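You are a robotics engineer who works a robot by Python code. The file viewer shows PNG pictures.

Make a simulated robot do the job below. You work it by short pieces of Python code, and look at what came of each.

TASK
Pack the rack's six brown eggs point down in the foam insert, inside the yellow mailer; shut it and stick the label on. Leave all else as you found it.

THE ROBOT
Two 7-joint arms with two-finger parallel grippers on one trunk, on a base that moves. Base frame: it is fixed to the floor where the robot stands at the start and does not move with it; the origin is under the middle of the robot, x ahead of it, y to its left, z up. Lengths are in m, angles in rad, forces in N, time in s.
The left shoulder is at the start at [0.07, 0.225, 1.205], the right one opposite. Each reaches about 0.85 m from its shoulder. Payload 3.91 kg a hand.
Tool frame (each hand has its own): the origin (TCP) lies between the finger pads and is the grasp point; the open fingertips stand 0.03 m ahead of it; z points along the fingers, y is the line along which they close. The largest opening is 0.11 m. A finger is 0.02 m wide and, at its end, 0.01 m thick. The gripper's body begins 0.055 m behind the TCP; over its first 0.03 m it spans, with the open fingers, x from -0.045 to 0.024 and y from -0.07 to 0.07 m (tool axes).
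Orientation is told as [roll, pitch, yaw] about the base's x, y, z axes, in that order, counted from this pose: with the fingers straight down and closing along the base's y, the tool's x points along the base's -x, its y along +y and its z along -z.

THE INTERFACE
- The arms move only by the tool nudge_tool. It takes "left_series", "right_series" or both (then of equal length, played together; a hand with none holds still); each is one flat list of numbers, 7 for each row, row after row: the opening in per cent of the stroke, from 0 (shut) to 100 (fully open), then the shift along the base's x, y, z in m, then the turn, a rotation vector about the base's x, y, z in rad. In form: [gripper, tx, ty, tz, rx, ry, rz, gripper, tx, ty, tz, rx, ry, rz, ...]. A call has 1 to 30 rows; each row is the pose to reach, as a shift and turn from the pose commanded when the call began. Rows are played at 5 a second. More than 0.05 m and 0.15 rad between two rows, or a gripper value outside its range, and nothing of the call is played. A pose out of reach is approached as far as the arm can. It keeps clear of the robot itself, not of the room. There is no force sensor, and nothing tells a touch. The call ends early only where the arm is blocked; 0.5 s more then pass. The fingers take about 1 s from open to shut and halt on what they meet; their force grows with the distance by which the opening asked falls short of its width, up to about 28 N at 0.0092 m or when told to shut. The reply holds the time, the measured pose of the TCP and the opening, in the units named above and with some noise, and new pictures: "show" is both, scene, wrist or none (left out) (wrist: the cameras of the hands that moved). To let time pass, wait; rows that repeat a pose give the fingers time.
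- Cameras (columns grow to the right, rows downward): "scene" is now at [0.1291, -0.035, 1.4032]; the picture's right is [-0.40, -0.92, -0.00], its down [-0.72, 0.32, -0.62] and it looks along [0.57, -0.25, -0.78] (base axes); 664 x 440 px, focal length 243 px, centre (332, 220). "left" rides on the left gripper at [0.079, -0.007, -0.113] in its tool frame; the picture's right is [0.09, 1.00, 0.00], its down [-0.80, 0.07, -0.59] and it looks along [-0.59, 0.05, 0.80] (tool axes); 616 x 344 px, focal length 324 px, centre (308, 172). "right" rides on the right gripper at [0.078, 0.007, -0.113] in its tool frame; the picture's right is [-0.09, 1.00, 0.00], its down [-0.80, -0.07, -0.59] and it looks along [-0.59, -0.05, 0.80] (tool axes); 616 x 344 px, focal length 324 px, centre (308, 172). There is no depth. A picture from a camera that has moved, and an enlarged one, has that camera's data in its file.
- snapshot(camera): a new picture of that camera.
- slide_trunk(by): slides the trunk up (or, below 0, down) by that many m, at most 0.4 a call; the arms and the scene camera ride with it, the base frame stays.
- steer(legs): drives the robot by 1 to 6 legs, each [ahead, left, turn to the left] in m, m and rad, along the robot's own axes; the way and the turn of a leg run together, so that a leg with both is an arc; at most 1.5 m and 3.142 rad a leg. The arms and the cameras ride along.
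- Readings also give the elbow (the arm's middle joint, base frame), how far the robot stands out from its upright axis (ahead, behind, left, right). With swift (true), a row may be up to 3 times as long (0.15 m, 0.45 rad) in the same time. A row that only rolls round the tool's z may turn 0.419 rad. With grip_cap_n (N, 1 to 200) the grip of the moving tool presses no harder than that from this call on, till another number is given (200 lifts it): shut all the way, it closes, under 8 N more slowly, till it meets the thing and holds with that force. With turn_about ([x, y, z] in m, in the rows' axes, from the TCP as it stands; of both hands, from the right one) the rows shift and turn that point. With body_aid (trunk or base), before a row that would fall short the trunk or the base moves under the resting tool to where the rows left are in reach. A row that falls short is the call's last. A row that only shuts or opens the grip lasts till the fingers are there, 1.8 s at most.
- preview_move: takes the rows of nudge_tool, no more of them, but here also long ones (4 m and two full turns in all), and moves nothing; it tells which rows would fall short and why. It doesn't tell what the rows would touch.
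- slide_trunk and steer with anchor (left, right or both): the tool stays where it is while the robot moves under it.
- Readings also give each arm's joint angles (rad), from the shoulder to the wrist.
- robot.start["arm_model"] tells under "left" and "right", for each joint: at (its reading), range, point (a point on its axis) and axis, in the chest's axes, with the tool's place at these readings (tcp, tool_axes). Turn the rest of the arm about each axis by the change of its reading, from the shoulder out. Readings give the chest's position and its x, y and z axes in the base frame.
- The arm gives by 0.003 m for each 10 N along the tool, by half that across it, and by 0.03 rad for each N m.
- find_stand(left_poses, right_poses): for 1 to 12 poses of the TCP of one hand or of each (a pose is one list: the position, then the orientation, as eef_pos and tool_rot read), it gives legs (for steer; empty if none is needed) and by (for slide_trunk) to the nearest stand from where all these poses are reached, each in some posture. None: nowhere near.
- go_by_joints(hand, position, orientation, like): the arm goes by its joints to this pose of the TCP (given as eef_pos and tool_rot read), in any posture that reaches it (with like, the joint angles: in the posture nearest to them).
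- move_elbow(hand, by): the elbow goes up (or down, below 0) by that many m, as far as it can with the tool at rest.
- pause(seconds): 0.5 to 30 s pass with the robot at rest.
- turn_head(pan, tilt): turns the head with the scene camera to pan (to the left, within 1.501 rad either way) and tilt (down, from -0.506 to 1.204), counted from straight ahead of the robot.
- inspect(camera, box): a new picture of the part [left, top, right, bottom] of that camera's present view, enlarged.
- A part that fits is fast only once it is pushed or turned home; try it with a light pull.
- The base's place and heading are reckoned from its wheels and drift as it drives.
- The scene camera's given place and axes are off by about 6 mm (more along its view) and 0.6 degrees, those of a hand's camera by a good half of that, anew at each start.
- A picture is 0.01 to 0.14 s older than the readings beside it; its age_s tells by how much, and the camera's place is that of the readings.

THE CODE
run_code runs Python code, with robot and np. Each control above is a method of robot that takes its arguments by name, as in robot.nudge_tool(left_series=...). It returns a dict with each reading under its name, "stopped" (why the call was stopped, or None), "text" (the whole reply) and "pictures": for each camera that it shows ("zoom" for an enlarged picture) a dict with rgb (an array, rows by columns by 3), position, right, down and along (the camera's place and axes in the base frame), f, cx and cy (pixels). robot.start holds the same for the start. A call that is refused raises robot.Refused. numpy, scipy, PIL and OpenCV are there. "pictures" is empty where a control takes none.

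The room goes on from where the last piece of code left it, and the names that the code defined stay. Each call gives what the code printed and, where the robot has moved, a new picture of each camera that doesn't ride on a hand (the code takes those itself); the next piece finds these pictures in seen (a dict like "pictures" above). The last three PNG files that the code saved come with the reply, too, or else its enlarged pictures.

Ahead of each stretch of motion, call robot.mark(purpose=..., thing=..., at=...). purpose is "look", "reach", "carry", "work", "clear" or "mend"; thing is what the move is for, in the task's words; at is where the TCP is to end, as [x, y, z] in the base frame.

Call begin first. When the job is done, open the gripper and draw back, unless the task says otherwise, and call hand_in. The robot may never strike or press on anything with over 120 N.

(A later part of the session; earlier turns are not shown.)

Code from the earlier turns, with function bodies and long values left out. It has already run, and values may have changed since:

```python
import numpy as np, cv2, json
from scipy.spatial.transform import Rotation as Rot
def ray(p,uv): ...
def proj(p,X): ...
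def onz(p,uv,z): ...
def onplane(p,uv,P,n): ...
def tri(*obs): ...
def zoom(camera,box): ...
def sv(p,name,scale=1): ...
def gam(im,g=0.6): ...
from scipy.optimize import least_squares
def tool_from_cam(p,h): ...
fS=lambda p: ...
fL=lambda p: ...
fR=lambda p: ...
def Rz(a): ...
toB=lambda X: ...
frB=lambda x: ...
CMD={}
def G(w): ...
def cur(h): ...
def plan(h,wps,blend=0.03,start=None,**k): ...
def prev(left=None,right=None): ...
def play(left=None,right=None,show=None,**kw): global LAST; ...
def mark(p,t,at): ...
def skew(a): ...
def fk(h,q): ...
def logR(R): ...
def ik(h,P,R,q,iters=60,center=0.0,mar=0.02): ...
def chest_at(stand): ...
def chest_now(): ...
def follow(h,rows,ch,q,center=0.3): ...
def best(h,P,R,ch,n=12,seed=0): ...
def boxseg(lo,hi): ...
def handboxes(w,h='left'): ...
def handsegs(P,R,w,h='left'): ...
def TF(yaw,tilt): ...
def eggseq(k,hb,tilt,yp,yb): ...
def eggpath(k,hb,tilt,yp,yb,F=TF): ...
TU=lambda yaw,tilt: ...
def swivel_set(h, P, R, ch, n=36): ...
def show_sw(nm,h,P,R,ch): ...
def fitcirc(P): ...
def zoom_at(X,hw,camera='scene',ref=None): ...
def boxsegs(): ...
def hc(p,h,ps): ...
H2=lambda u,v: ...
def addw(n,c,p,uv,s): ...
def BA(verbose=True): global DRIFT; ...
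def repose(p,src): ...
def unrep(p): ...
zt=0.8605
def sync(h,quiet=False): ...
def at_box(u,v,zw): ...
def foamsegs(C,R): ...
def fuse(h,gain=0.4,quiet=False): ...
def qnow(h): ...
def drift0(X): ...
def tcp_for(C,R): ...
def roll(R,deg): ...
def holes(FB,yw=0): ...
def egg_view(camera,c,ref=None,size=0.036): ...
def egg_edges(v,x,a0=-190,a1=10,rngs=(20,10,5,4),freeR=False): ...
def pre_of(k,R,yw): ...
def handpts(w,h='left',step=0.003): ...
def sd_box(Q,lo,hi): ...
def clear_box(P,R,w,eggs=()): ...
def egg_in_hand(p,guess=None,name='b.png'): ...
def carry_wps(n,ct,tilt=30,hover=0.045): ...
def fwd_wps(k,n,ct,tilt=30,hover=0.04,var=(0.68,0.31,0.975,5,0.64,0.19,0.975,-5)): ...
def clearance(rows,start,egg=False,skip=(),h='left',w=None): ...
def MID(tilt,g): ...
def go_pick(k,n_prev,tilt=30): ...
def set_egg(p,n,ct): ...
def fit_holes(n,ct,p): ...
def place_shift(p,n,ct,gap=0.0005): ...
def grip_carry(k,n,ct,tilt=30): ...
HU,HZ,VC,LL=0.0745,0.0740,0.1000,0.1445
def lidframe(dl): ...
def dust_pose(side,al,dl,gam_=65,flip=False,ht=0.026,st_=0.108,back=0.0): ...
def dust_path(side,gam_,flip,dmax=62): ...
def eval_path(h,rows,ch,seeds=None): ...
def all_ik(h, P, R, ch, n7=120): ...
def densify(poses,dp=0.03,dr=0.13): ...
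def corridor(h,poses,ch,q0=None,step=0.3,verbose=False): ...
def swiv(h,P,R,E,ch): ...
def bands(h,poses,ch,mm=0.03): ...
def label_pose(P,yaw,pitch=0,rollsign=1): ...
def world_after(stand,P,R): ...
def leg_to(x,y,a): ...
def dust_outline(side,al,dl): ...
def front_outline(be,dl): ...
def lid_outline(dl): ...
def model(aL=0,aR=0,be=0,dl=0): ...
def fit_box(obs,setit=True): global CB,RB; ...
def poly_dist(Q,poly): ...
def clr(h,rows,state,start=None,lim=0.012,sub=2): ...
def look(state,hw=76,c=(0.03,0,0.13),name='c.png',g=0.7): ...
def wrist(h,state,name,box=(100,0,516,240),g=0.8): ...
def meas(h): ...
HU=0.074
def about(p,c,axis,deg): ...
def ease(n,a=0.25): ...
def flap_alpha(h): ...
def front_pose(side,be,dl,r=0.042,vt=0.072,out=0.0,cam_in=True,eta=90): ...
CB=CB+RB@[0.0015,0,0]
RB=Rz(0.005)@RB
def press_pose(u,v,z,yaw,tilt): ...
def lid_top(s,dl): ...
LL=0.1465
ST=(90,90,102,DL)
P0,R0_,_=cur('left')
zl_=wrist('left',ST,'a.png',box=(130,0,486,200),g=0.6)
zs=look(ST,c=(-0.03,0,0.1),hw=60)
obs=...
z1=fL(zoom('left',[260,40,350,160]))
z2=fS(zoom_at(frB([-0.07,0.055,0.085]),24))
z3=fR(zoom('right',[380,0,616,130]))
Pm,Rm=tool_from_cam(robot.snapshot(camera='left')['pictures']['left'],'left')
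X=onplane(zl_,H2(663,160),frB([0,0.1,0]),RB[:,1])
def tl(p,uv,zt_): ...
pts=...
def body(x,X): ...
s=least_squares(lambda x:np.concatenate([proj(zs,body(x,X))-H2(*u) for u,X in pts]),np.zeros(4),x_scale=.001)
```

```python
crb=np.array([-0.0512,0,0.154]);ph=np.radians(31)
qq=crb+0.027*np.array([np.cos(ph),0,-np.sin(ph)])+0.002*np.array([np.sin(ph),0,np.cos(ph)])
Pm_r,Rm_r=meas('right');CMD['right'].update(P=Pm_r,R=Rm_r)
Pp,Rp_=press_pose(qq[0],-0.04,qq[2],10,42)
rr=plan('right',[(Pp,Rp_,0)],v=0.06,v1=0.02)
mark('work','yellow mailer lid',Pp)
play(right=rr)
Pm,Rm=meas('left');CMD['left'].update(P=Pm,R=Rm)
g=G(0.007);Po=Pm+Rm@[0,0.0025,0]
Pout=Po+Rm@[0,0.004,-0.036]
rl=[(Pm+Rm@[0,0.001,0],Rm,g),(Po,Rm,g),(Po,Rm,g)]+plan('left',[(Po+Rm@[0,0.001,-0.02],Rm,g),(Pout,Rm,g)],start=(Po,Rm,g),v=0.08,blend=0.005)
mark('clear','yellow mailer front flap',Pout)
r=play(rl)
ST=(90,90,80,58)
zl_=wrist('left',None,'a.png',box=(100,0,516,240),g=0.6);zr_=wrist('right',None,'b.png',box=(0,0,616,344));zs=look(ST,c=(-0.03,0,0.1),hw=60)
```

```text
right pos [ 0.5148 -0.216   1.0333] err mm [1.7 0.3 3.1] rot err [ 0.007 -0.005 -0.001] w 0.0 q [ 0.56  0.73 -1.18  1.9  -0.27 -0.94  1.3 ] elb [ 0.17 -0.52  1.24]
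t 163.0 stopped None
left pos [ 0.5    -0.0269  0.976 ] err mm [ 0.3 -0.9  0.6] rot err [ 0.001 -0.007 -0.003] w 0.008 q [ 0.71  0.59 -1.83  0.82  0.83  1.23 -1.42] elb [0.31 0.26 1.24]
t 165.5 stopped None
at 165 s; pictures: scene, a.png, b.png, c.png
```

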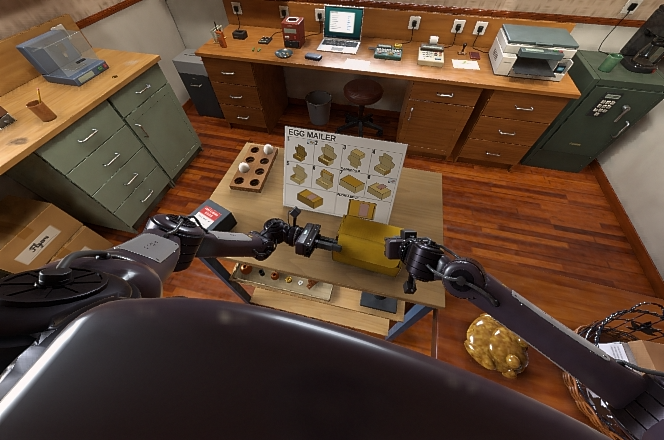

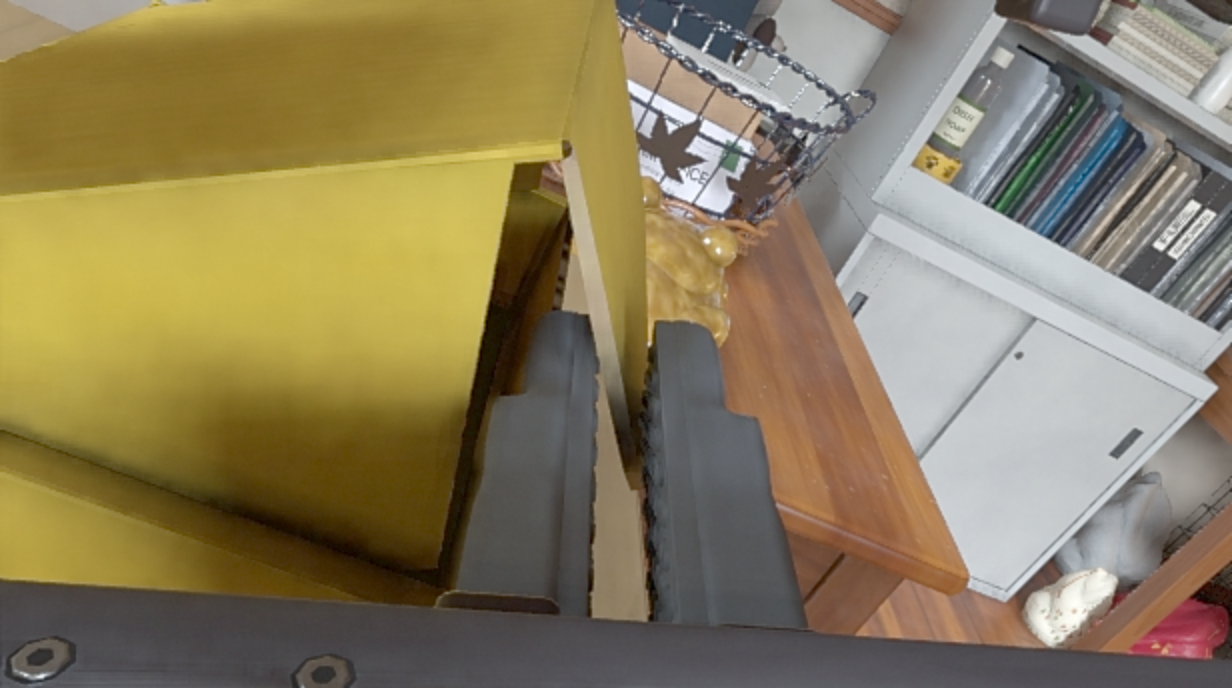

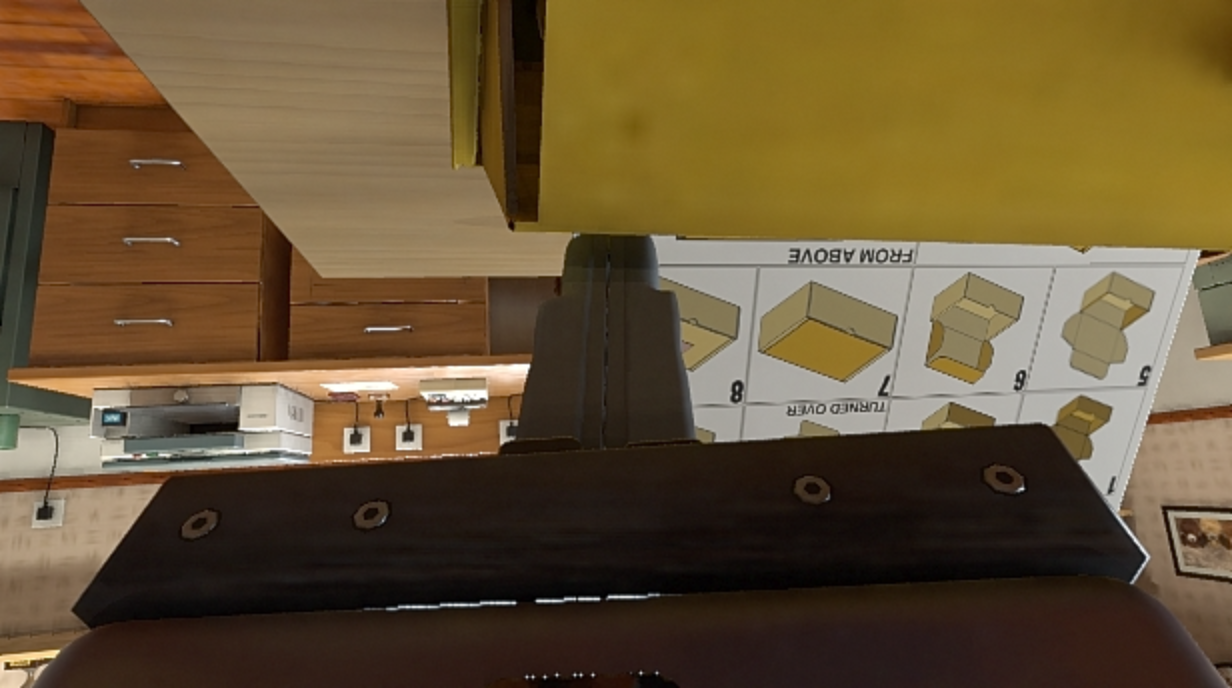

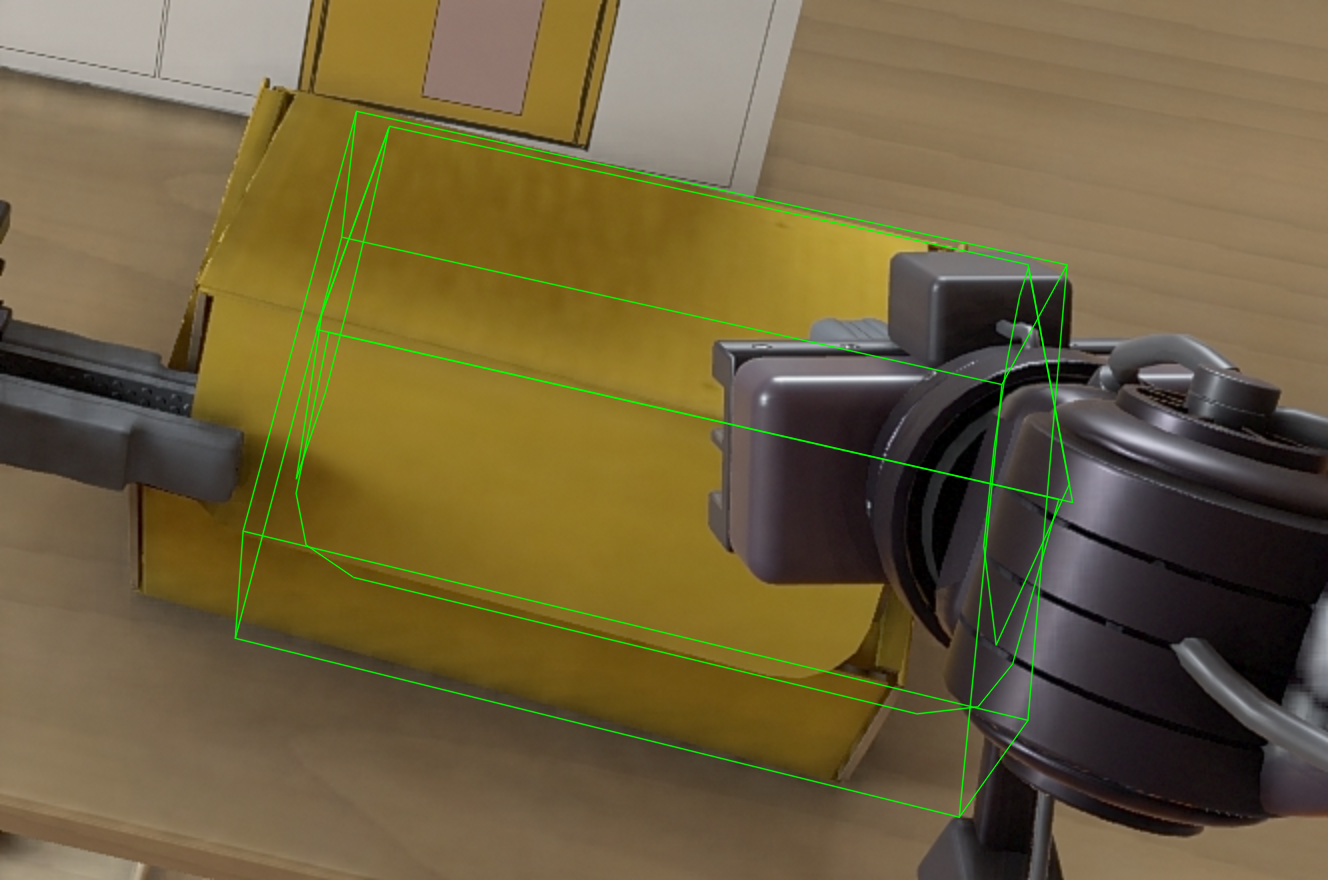

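```python
obs=[(zs,H2(265,80),(0.0763,0.1113,0.075)),(zs,H2(966,244),(0.0763,-0.1113,0.075)),(zs,H2(135,590),(-0.0763,0.1113,0.0)),(zs,H2(840,780),(-0.0763,-0.1113,0.0)),(zs,H2(906,682),(-0.0763,-0.1113,0.075)),(zs,H2(129,484),(-0.0763,0.1113,0.075))]
fit_box(obs,False)
Pm,Rm=tool_from_cam(robot.snapshot(camera='left')['pictures']['left'],'left')
for zt_ in(0.007,0.009,0.011):
    print(zt_,'crease',tl(zl_,H2(567,150),zt_).round(4),'lid',tl(zl_,H2(0,199),zt_).round(4),'flap',tl(zl_,H2(572,185),zt_+0.004).round(4),tl(zl_,H2(618,420),zt_+0.004).round(4),'dust',tl(zl_,H2(513,165),zt_).round(4),tl(zl_,H2(439,570),zt_).round(4))
print('hand',toB(Pm).round(4),(RB.T@Rm).round(3))
Pr_,Rr_=meas('right');print('right contact',toB(Pr_+Rr_@[0.0086,0,0.0297]).round(4))
```

```text
box shift [ 0.0076  0.0324 -0.021 ] res mm [ 0.2 -1.8 -0.6 -2.2 -0.5  1.   1.2  0.8 -1.2  0.5  1.4 -0.2 -1.1]
0.007 crease [ 0.0425 -0.0109  0.007 ] lid [ 0.0297 -0.0832  0.007 ] flap [ 0.0369 -0.01    0.011 ] [ 0.0011 -0.0006  0.011 ] dust [ 0.04   -0.0175  0.007 ] [-0.029  -0.0283  0.007 ]
0.009 crease [ 0.0419 -0.0109  0.009 ] lid [ 0.0289 -0.0845  0.009 ] flap [ 0.0362 -0.0101  0.013 ] [-0.0002 -0.0005  0.013 ] dust [ 0.0394 -0.0177  0.009 ] [-0.0308 -0.0287  0.009 ]
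0.011 crease [ 0.0413 -0.011   0.011 ] lid [ 0.0281 -0.0858  0.011 ] flap [ 0.0355 -0.0101  0.015 ] [-0.0014 -0.0004  0.015 ] dust [ 0.0388 -0.0179  0.011 ] [-0.0325 -0.029   0.011 ]
hand [-0.0731  0.1429  0.1158] [[ 0.356 -0.935  0.   ]
 [ 0.005  0.002 -1.   ]
 [ 0.935  0.356  0.005]]
right contact [-0.0267 -0.0403  0.1424]
at 165 s; pictures: none, as the robot has not moved
```

```python
import inspect as _ins
from PIL import Image
r=robot.snapshot(camera='scene'); S0=r['pictures']['scene']
Image.fromarray(S0['rgb']).resize((1328,880),Image.LANCZOS).save('a.png')
r=robot.snapshot(camera='left'); L0=r['pictures']['left']
Image.fromarray(L0['rgb']).resize((1232,688),Image.LANCZOS).save('b.png')
r=robot.snapshot(camera='right'); R0=r['pictures']['right']
Image.fromarray(R0['rgb']).resize((1232,688),Image.LANCZOS).save('c.png')
```

```text
at 165 s; pictures: a.png, b.png, c.png
```

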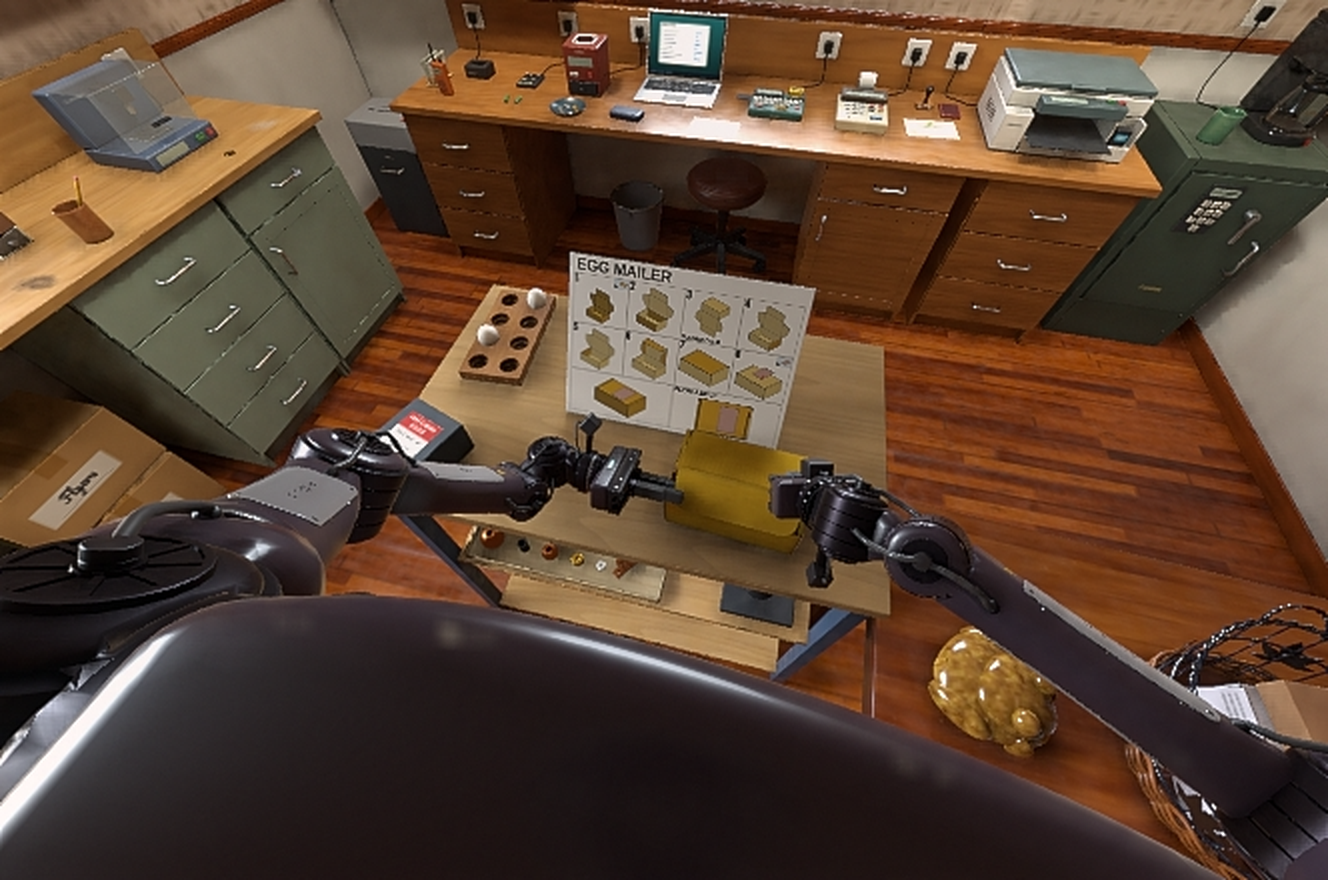

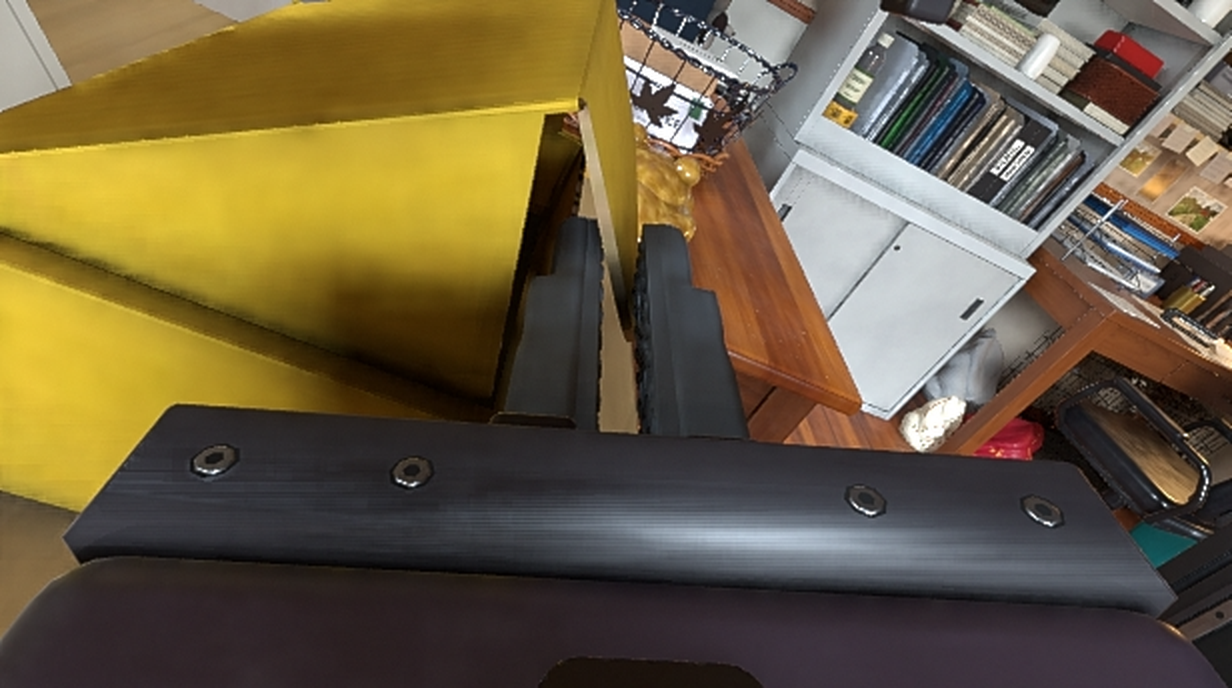

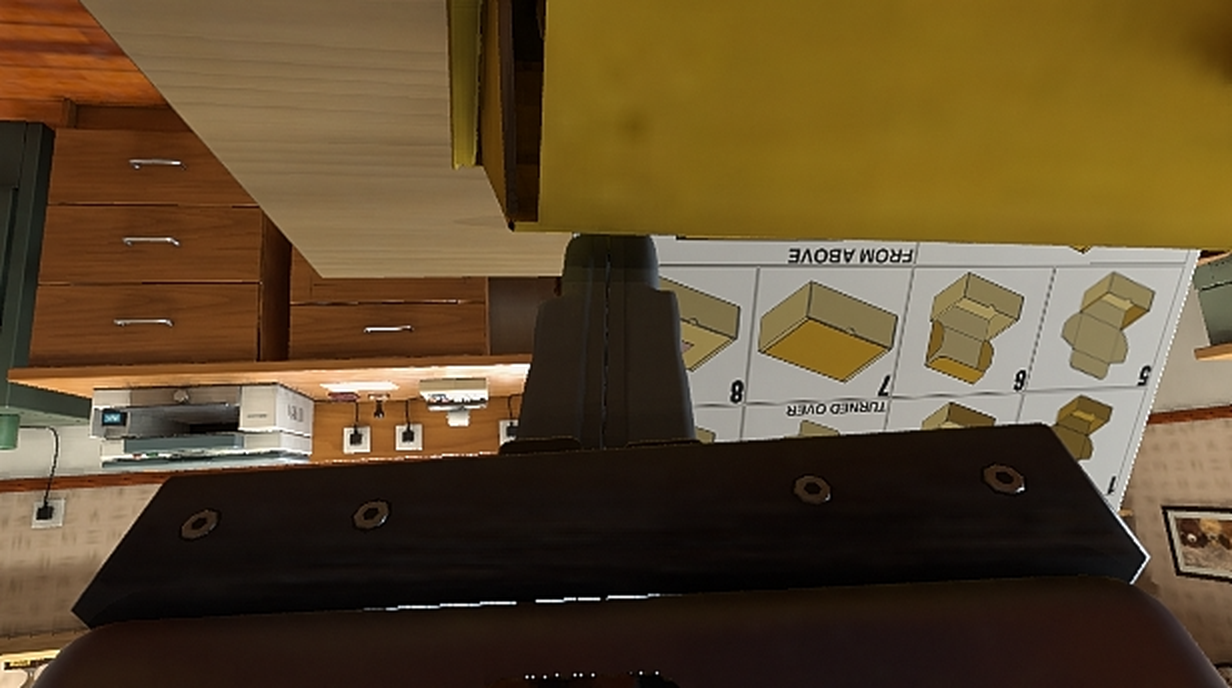

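```python
z=zoom('scene',[300,195,440,288]); Image.fromarray(gam(z['rgb'],0.7)).resize((1328,880),Image.LANCZOS).save('a.png'); ZQ=z
```

```text
at 165 s; pictures: a.png
```

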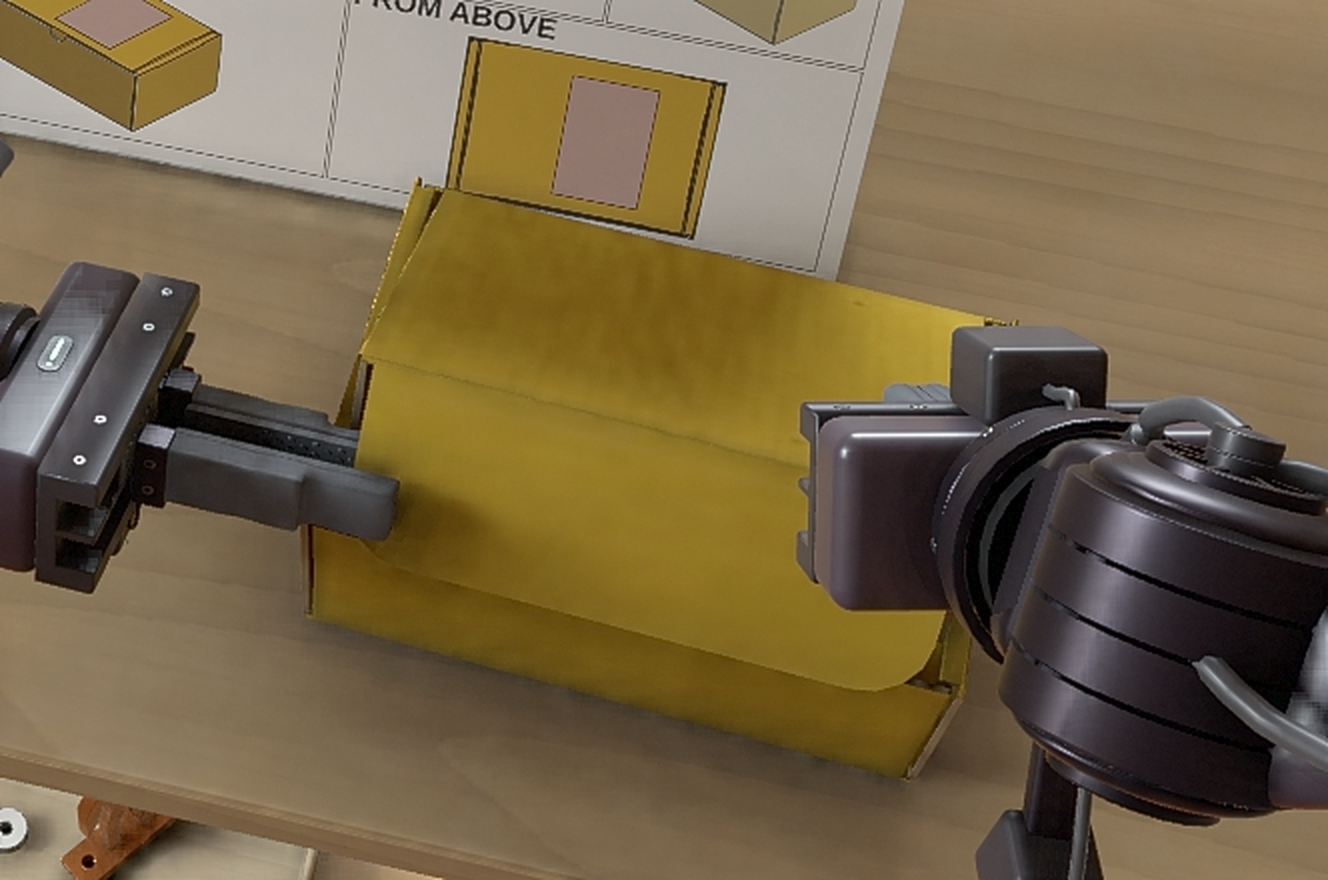

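```python
P,R,g=cur('left')
vv=RB[:,1]
P1=P-0.033*vv
rows=plan('left',[(P1,R,g)],v=0.05,v0=0.02,v1=0.02)
y=R[:,1]
op=[(P1+0.023*f*y,R,g+(G(0.052)-g)*f) for f in np.linspace(0,1,6)[1:]]
print(len(rows),len(op))
prev(rows+op)
mark('mend','yellow mailer',P1)
play(left=rows)
mark('clear','front flap of the mailer',op[-1][0])
r=play(left=op)
r=robot.snapshot(camera='left'); L0=r['pictures']['left']
Image.fromarray(L0['rgb']).resize((1232,688),Image.LANCZOS).save('b.png')
z=zoom('scene',[300,195,440,288]); Image.fromarray(gam(z['rgb'],0.7)).resize((1328,880),Image.LANCZOS).save('a.png'); ZQ=z
```

```text
4 5
PREVIEW every row is in reach
left pos [ 0.4942 -0.0585  0.9771] err mm [-2.1  0.3  1.7] rot err [ 0.001 -0.004 -0.003] w 0.0081 q [ 0.74  0.56 -1.89  0.86  0.82  1.15 -1.44] elb [0.32 0.25 1.24]
t 166.6 stopped None
left pos [ 0.4743 -0.0557  0.9848] err mm [-0.7  0.9  1.1] rot err [ 0.001 -0.007 -0.001] w 0.0517 q [ 0.79  0.62 -1.99  1.    0.84  1.07 -1.46] elb [0.32 0.26 1.25]
t 168.0 stopped None
at 168 s; pictures: scene, b.png, a.png
```

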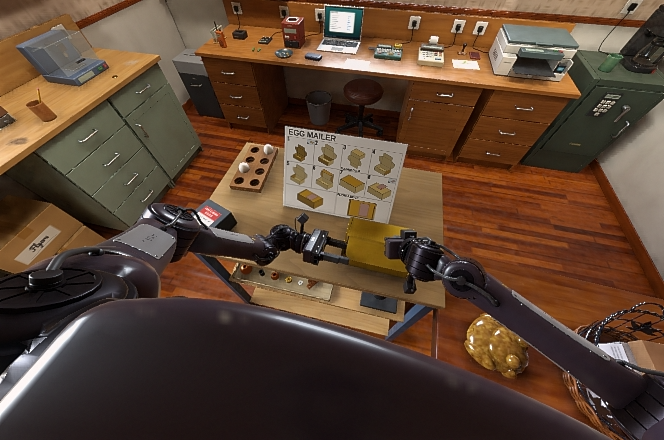

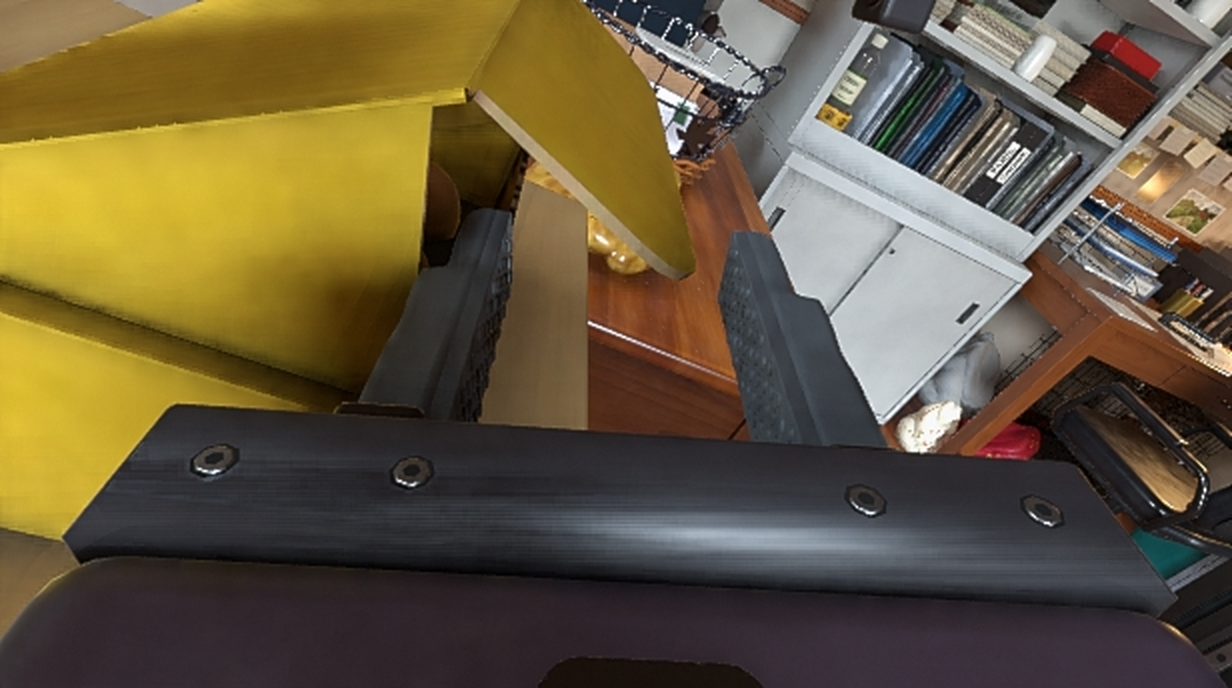

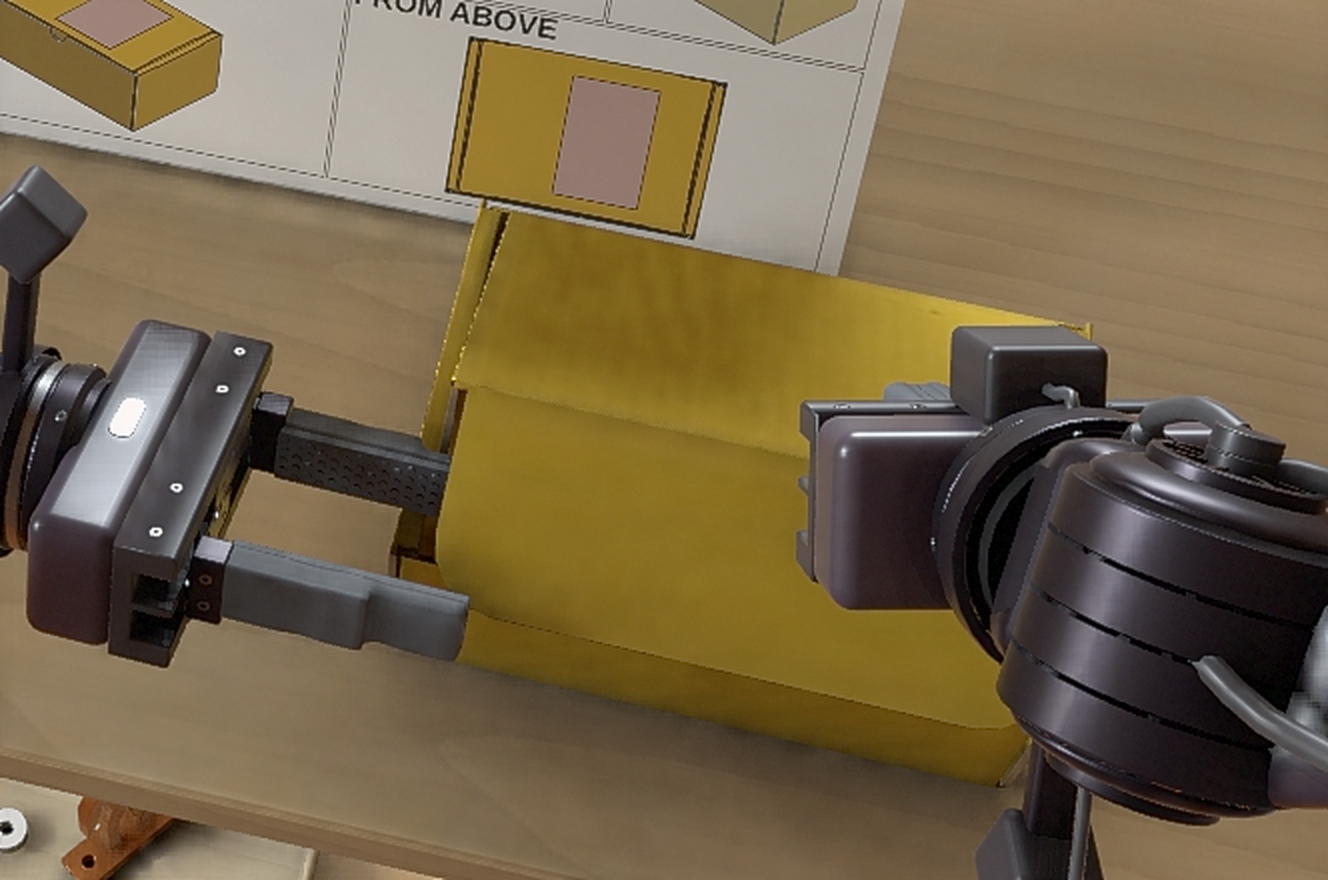

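```python
pS=fS(ZQ)
obs=[(pS,H2(484,205),(0.0763,0.1113,0.075)),(pS,H2(1092,326),(0.0763,-0.1113,0.075)),(pS,H2(1000,786),(-0.0763,-0.1113,0)),(pS,H2(389,553),(-0.0763,0.1113,0.075))]
fit_box(obs)
print(CB,np.degrees(np.arctan2(RB[1,0],RB[0,0])))
pL=fL(L0)
# crease left end and flap edge on plane v=+0.0965 / 0.100
def onv(p,uv,v):
    d=ray(p,uv) if True else None
    return d
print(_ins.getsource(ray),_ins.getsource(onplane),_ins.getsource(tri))
z=look((91,91,55,58),hw=70,c=(0,0,0.08),name='a.png')
zl=wrist('left',(91,91,55,58),'b.png',box=(0,0,416,232))
```

```text
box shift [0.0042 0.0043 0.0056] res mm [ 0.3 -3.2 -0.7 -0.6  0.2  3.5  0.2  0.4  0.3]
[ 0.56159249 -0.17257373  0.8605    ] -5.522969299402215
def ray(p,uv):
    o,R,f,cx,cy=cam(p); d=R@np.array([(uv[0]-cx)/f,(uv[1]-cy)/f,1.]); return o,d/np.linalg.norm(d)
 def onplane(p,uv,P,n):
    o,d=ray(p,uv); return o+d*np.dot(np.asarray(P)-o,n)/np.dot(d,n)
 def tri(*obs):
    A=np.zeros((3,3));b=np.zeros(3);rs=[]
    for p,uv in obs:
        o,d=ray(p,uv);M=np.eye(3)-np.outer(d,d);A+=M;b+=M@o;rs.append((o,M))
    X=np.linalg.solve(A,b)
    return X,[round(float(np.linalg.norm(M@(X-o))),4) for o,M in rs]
at 168 s; pictures: a.png, b.png
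```

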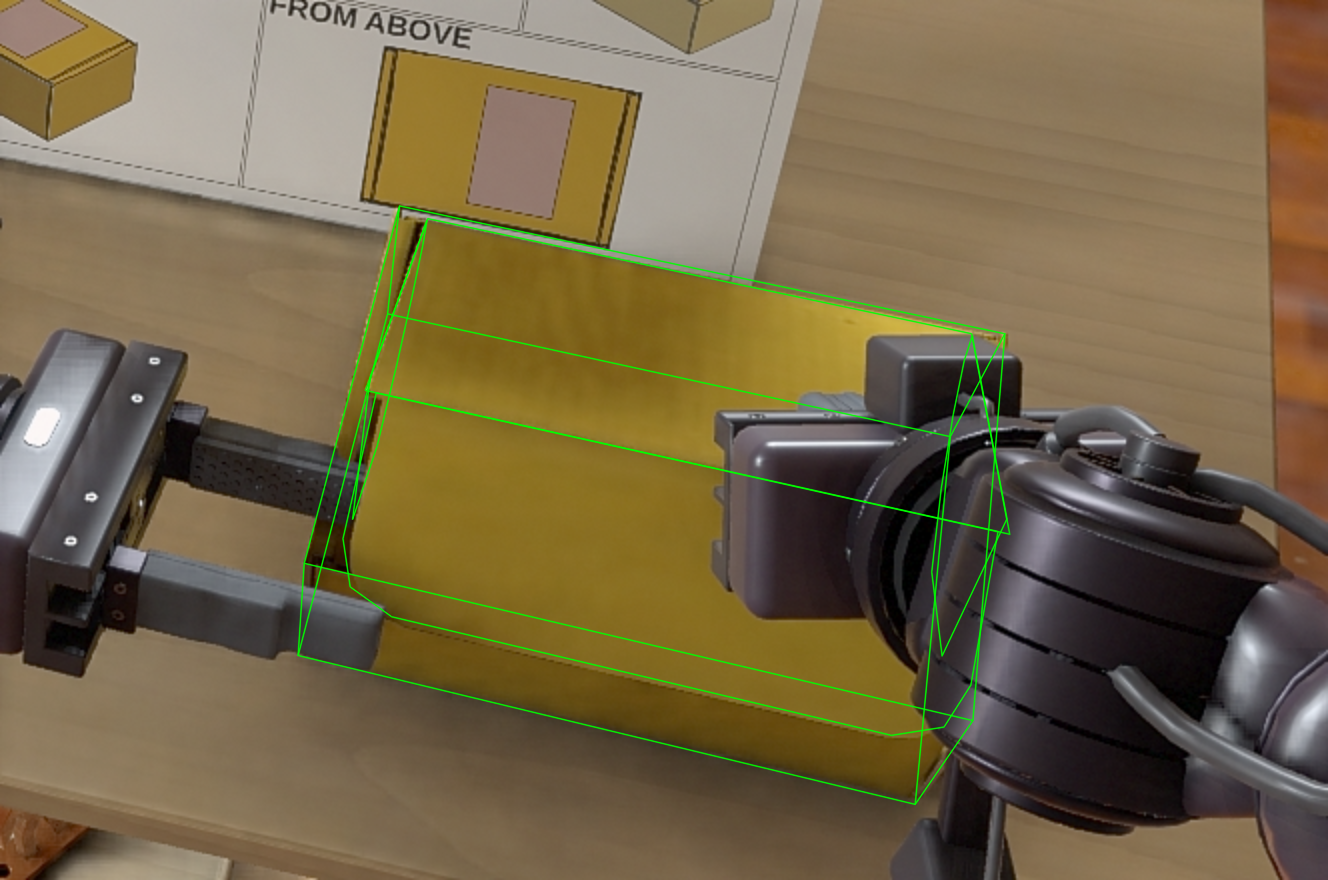

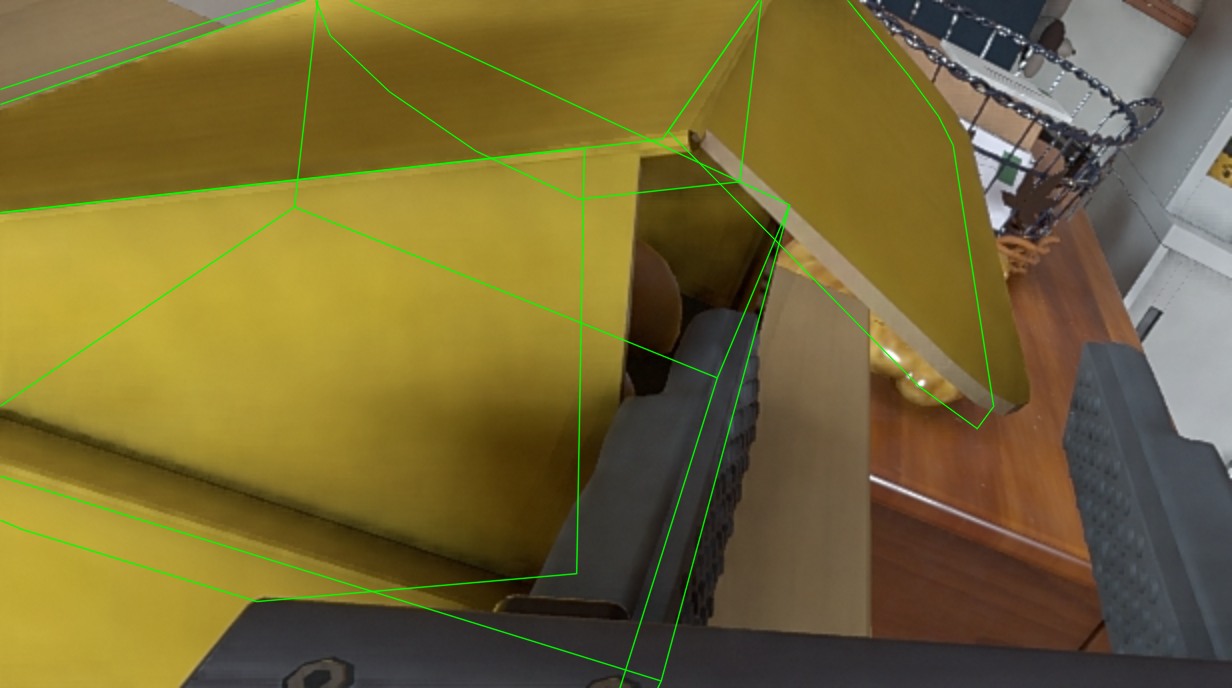

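```python
CBs,RBs=CB.copy(),RB.copy()
CB=CB-0.004*RB[:,0]
zl=wrist('left',(91,91,54,57),'b.png',box=(0,0,416,232))
zr=wrist('right',(91,91,54,57),'c.png',box=(100,0,616,288))
for h in('left','right'):
    P,R=meas(h);print(h,toB(P).round(4),toB(CMD[h]['P']).round(4))
P,R=meas('right');print('right tip',toB(P+R@np.array([0.0087,0,0.0297])).round(4))
```

```text
left [-0.0938  0.1071  0.1243] [-0.0934  0.1071  0.1232]
right [-0.04   -0.0483  0.1708] [-0.04   -0.0482  0.1697]
right tip [-0.027  -0.0446  0.1429]
at 168 s; pictures: b.png, c.png
```

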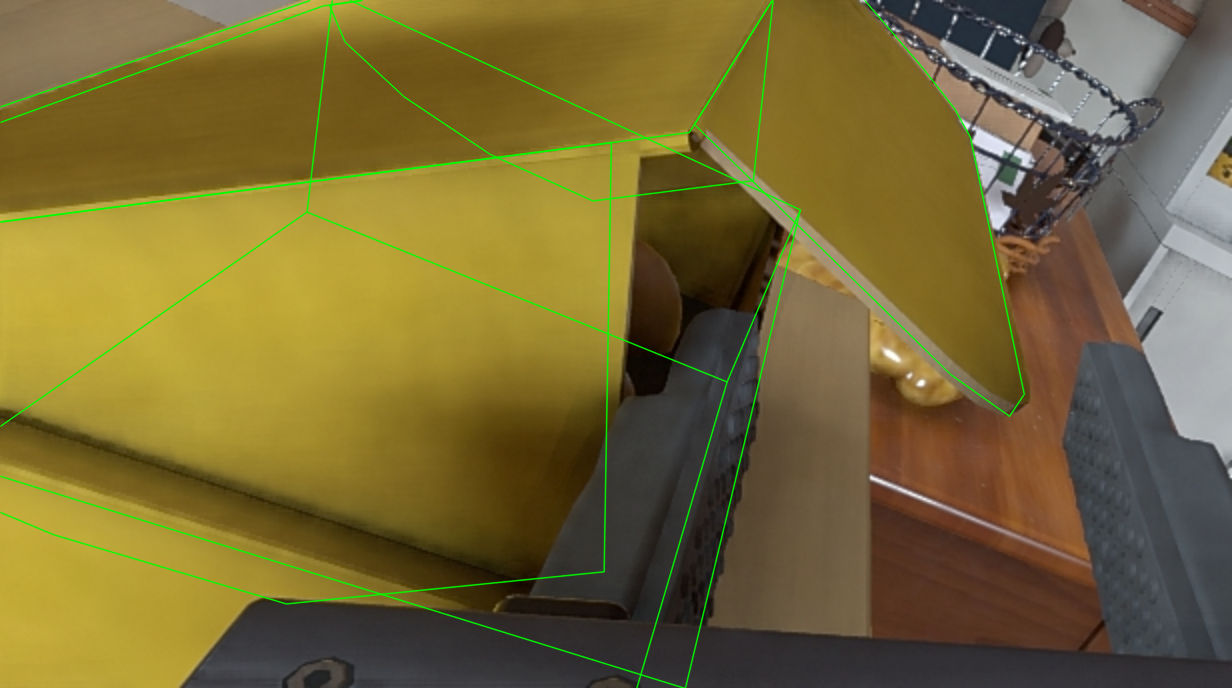

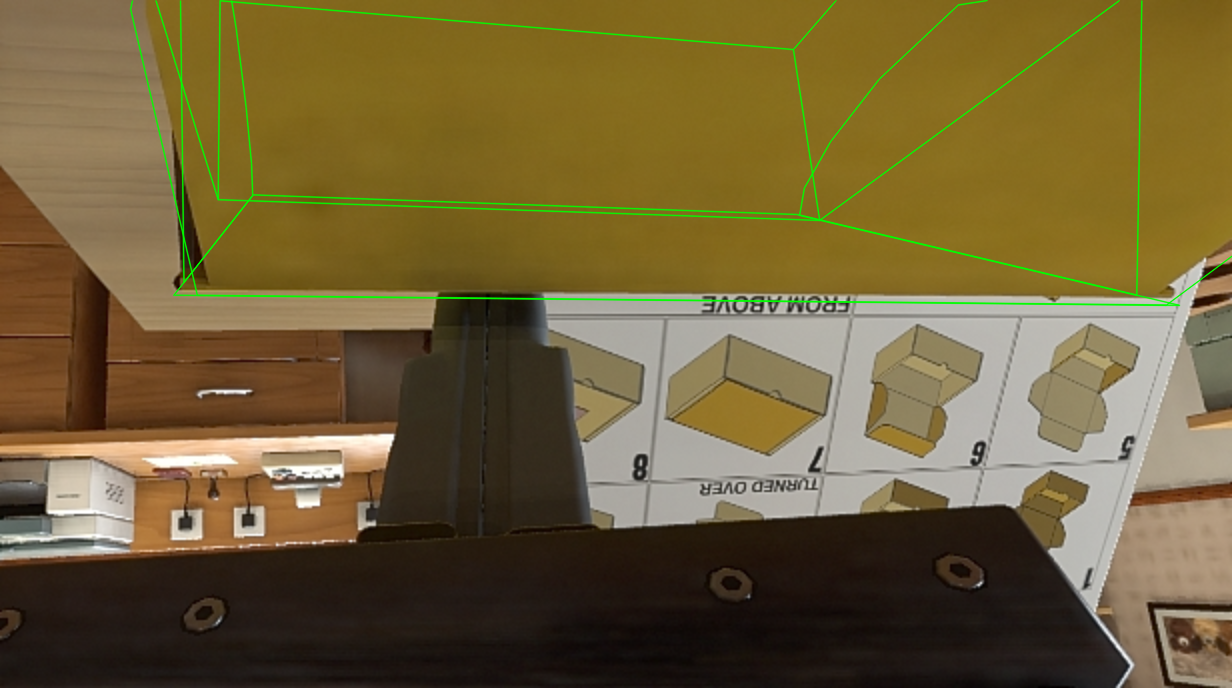

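```python
def push_R(yaw,pitch):
    z=RB@(Rz(np.radians(yaw))@np.array([np.cos(np.radians(pitch)),0,-np.sin(np.radians(pitch))]))
    y=RB@(Rz(np.radians(yaw))@np.array([0,-1.,0]));return np.array([np.cross(y,z),y,z]).T
TIPC=np.array([-0.0087,-0.0075,0.0297])
def flap_pt(be,dl,r,off=0.0011):
    es,en=lidframe(dl);b=np.radians(be);ef=np.cos(b)*es+np.sin(b)*en;nf=-np.sin(b)*es+np.cos(b)*en
    return np.array([HU,0,HZ])+LL*es+r*ef-off*nf
def push_pose(be,dl,r,v,R):
    return (frB(flap_pt(be,dl,r)+[0,v,0])-R@TIPC,R,0)
P,R,g=cur('left')
for yw,pt_ in((-45,10),(-40,12),(-35,12),(-50,10)):
    Rp=push_R(yw,pt_)
    pre=push_pose(40,57.3,0.052,0.008,Rp)
    w1=(P+0.030*RB[:,1],R,g)
    Rm=(Rot.from_rotvec(0.3*logR(Rp@R.T)).as_matrix()@R)
    w2=(frB([-0.130,0.125,0.160]),Rm,G(0.02))
    rows=plan('left',[w1,w2,pre],blend=[0.012,0.03],v=0.15,v0=0.05,v1=0.03)
    sweep=[push_pose(b,57.3,0.052-0.002*(b-40)/66,0.008,Rp) for b in 40+66*ease(12)]
    dn=[push_pose(106,d,0.050,0.008,Rp) for d in np.linspace(57.3,67,5)[1:]]
    print(yw,pt_,len(rows));clr('left',rows,(91,91,53.5,57.3),lim=0.02)
    clr('left',sweep+dn,[(91,91,max(53.5,b)+3,57.3) for b in 40+66*ease(12)]+[(91,91,109,d) for d in np.linspace(57.3,67,5)[1:]],start=rows[-1],lim=0.03,sub=1)
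    prev(rows+sweep+dn)
print(toB(dn[-1][0]+Rp@TIPC),flap_pt(106,67,0.066),flap_pt(106,63.5,0.066))
```

```text
-45 10 9
clear left {'dL': (6.1, 0), 'front': (4.7, 2)}
clear left {'body': (5.4, 15), 'front': (-0.8, 15), 'lid': (28.3, 15)}
PREVIEW every row is in reach
-40 12 9
clear left {'dL': (6.1, 0), 'front': (4.9, 3)}
clear left {'body': (5.4, 15), 'front': (-1.3, 15), 'lid': (28.2, 15)}
PREVIEW every row is in reach
-35 12 10
clear left {'dL': (6.1, 0), 'front': (4.4, 3)}
clear left {'body': (5.4, 15), 'front': (-1.4, 15), 'lid': (28.2, 15)}
PREVIEW every row is in reach
-50 10 8
clear left {'dL': (6.1, 0), 'front': (2.7, 2)}
clear left {'body': (5.4, 15), 'front': (-0.7, 15), 'lid': (21.9, 15)}
PREVIEW every row is in reach
[-0.06803923  0.008       0.08174886] [-0.06998914  0.          0.06586812] [-0.07021701  0.          0.07467361]
at 168 s; pictures: scene
```

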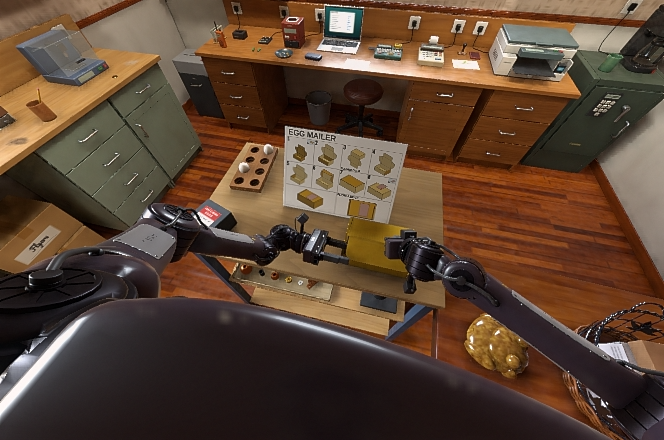

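```python
P,R,g=cur('left')
Rp=push_R(-45,10)
pre=push_pose(42,57.3,0.052,0.008,Rp)
w1=(P+0.038*RB[:,1],R,G(0.035))
Rm=(Rot.from_rotvec(0.35*logR(Rp@R.T)).as_matrix()@R)
w2=(frB([-0.128,0.135,0.170]),Rm,G(0.0))
rows=plan('left',[w1,w2,pre],blend=[0.012,0.035],v=0.15,v0=0.05,v1=0.03)
print(len(rows))
a=clr('left',rows,(91,91,53.5,57.3),lim=0.02)
lag=[(p,r_,(g if i<3 else rows[i-3][2])) for i,(p,r_,_) in enumerate(rows)]
b=clr('left',lag,(91,91,53.5,57.3),lim=0.02)
t=prev(rows)
if min(a,b)>0.004 and 'every row' in t:
    mark('reach','front flap of the mailer',pre[0])
    play(left=rows)
    zl=wrist('left',(91,91,53.5,57.3),'b.png',box=(0,0,616,344))
    z=look((91,91,53.5,57.3),hw=70,c=(-0.02,0,0.08),name='a.png')
```

```text
9
clear left {'dL': (8.2, 0), 'front': (5.9, 0)}
clear left {'dL': (6.1, 0), 'front': (7.9, 0)}
PREVIEW every row is in reach
left pos [ 0.4326 -0.1344  1.021 ] err mm [-2.   3.5  0.9] rot err [ 0.007  0.001 -0.002] w 0.0001 q [ 0.74  0.69 -2.06  1.76  0.93 -0.17 -2.33] elb [0.31 0.28 1.25]
t 170.8 stopped None
at 171 s; pictures: scene, b.png, a.png
```

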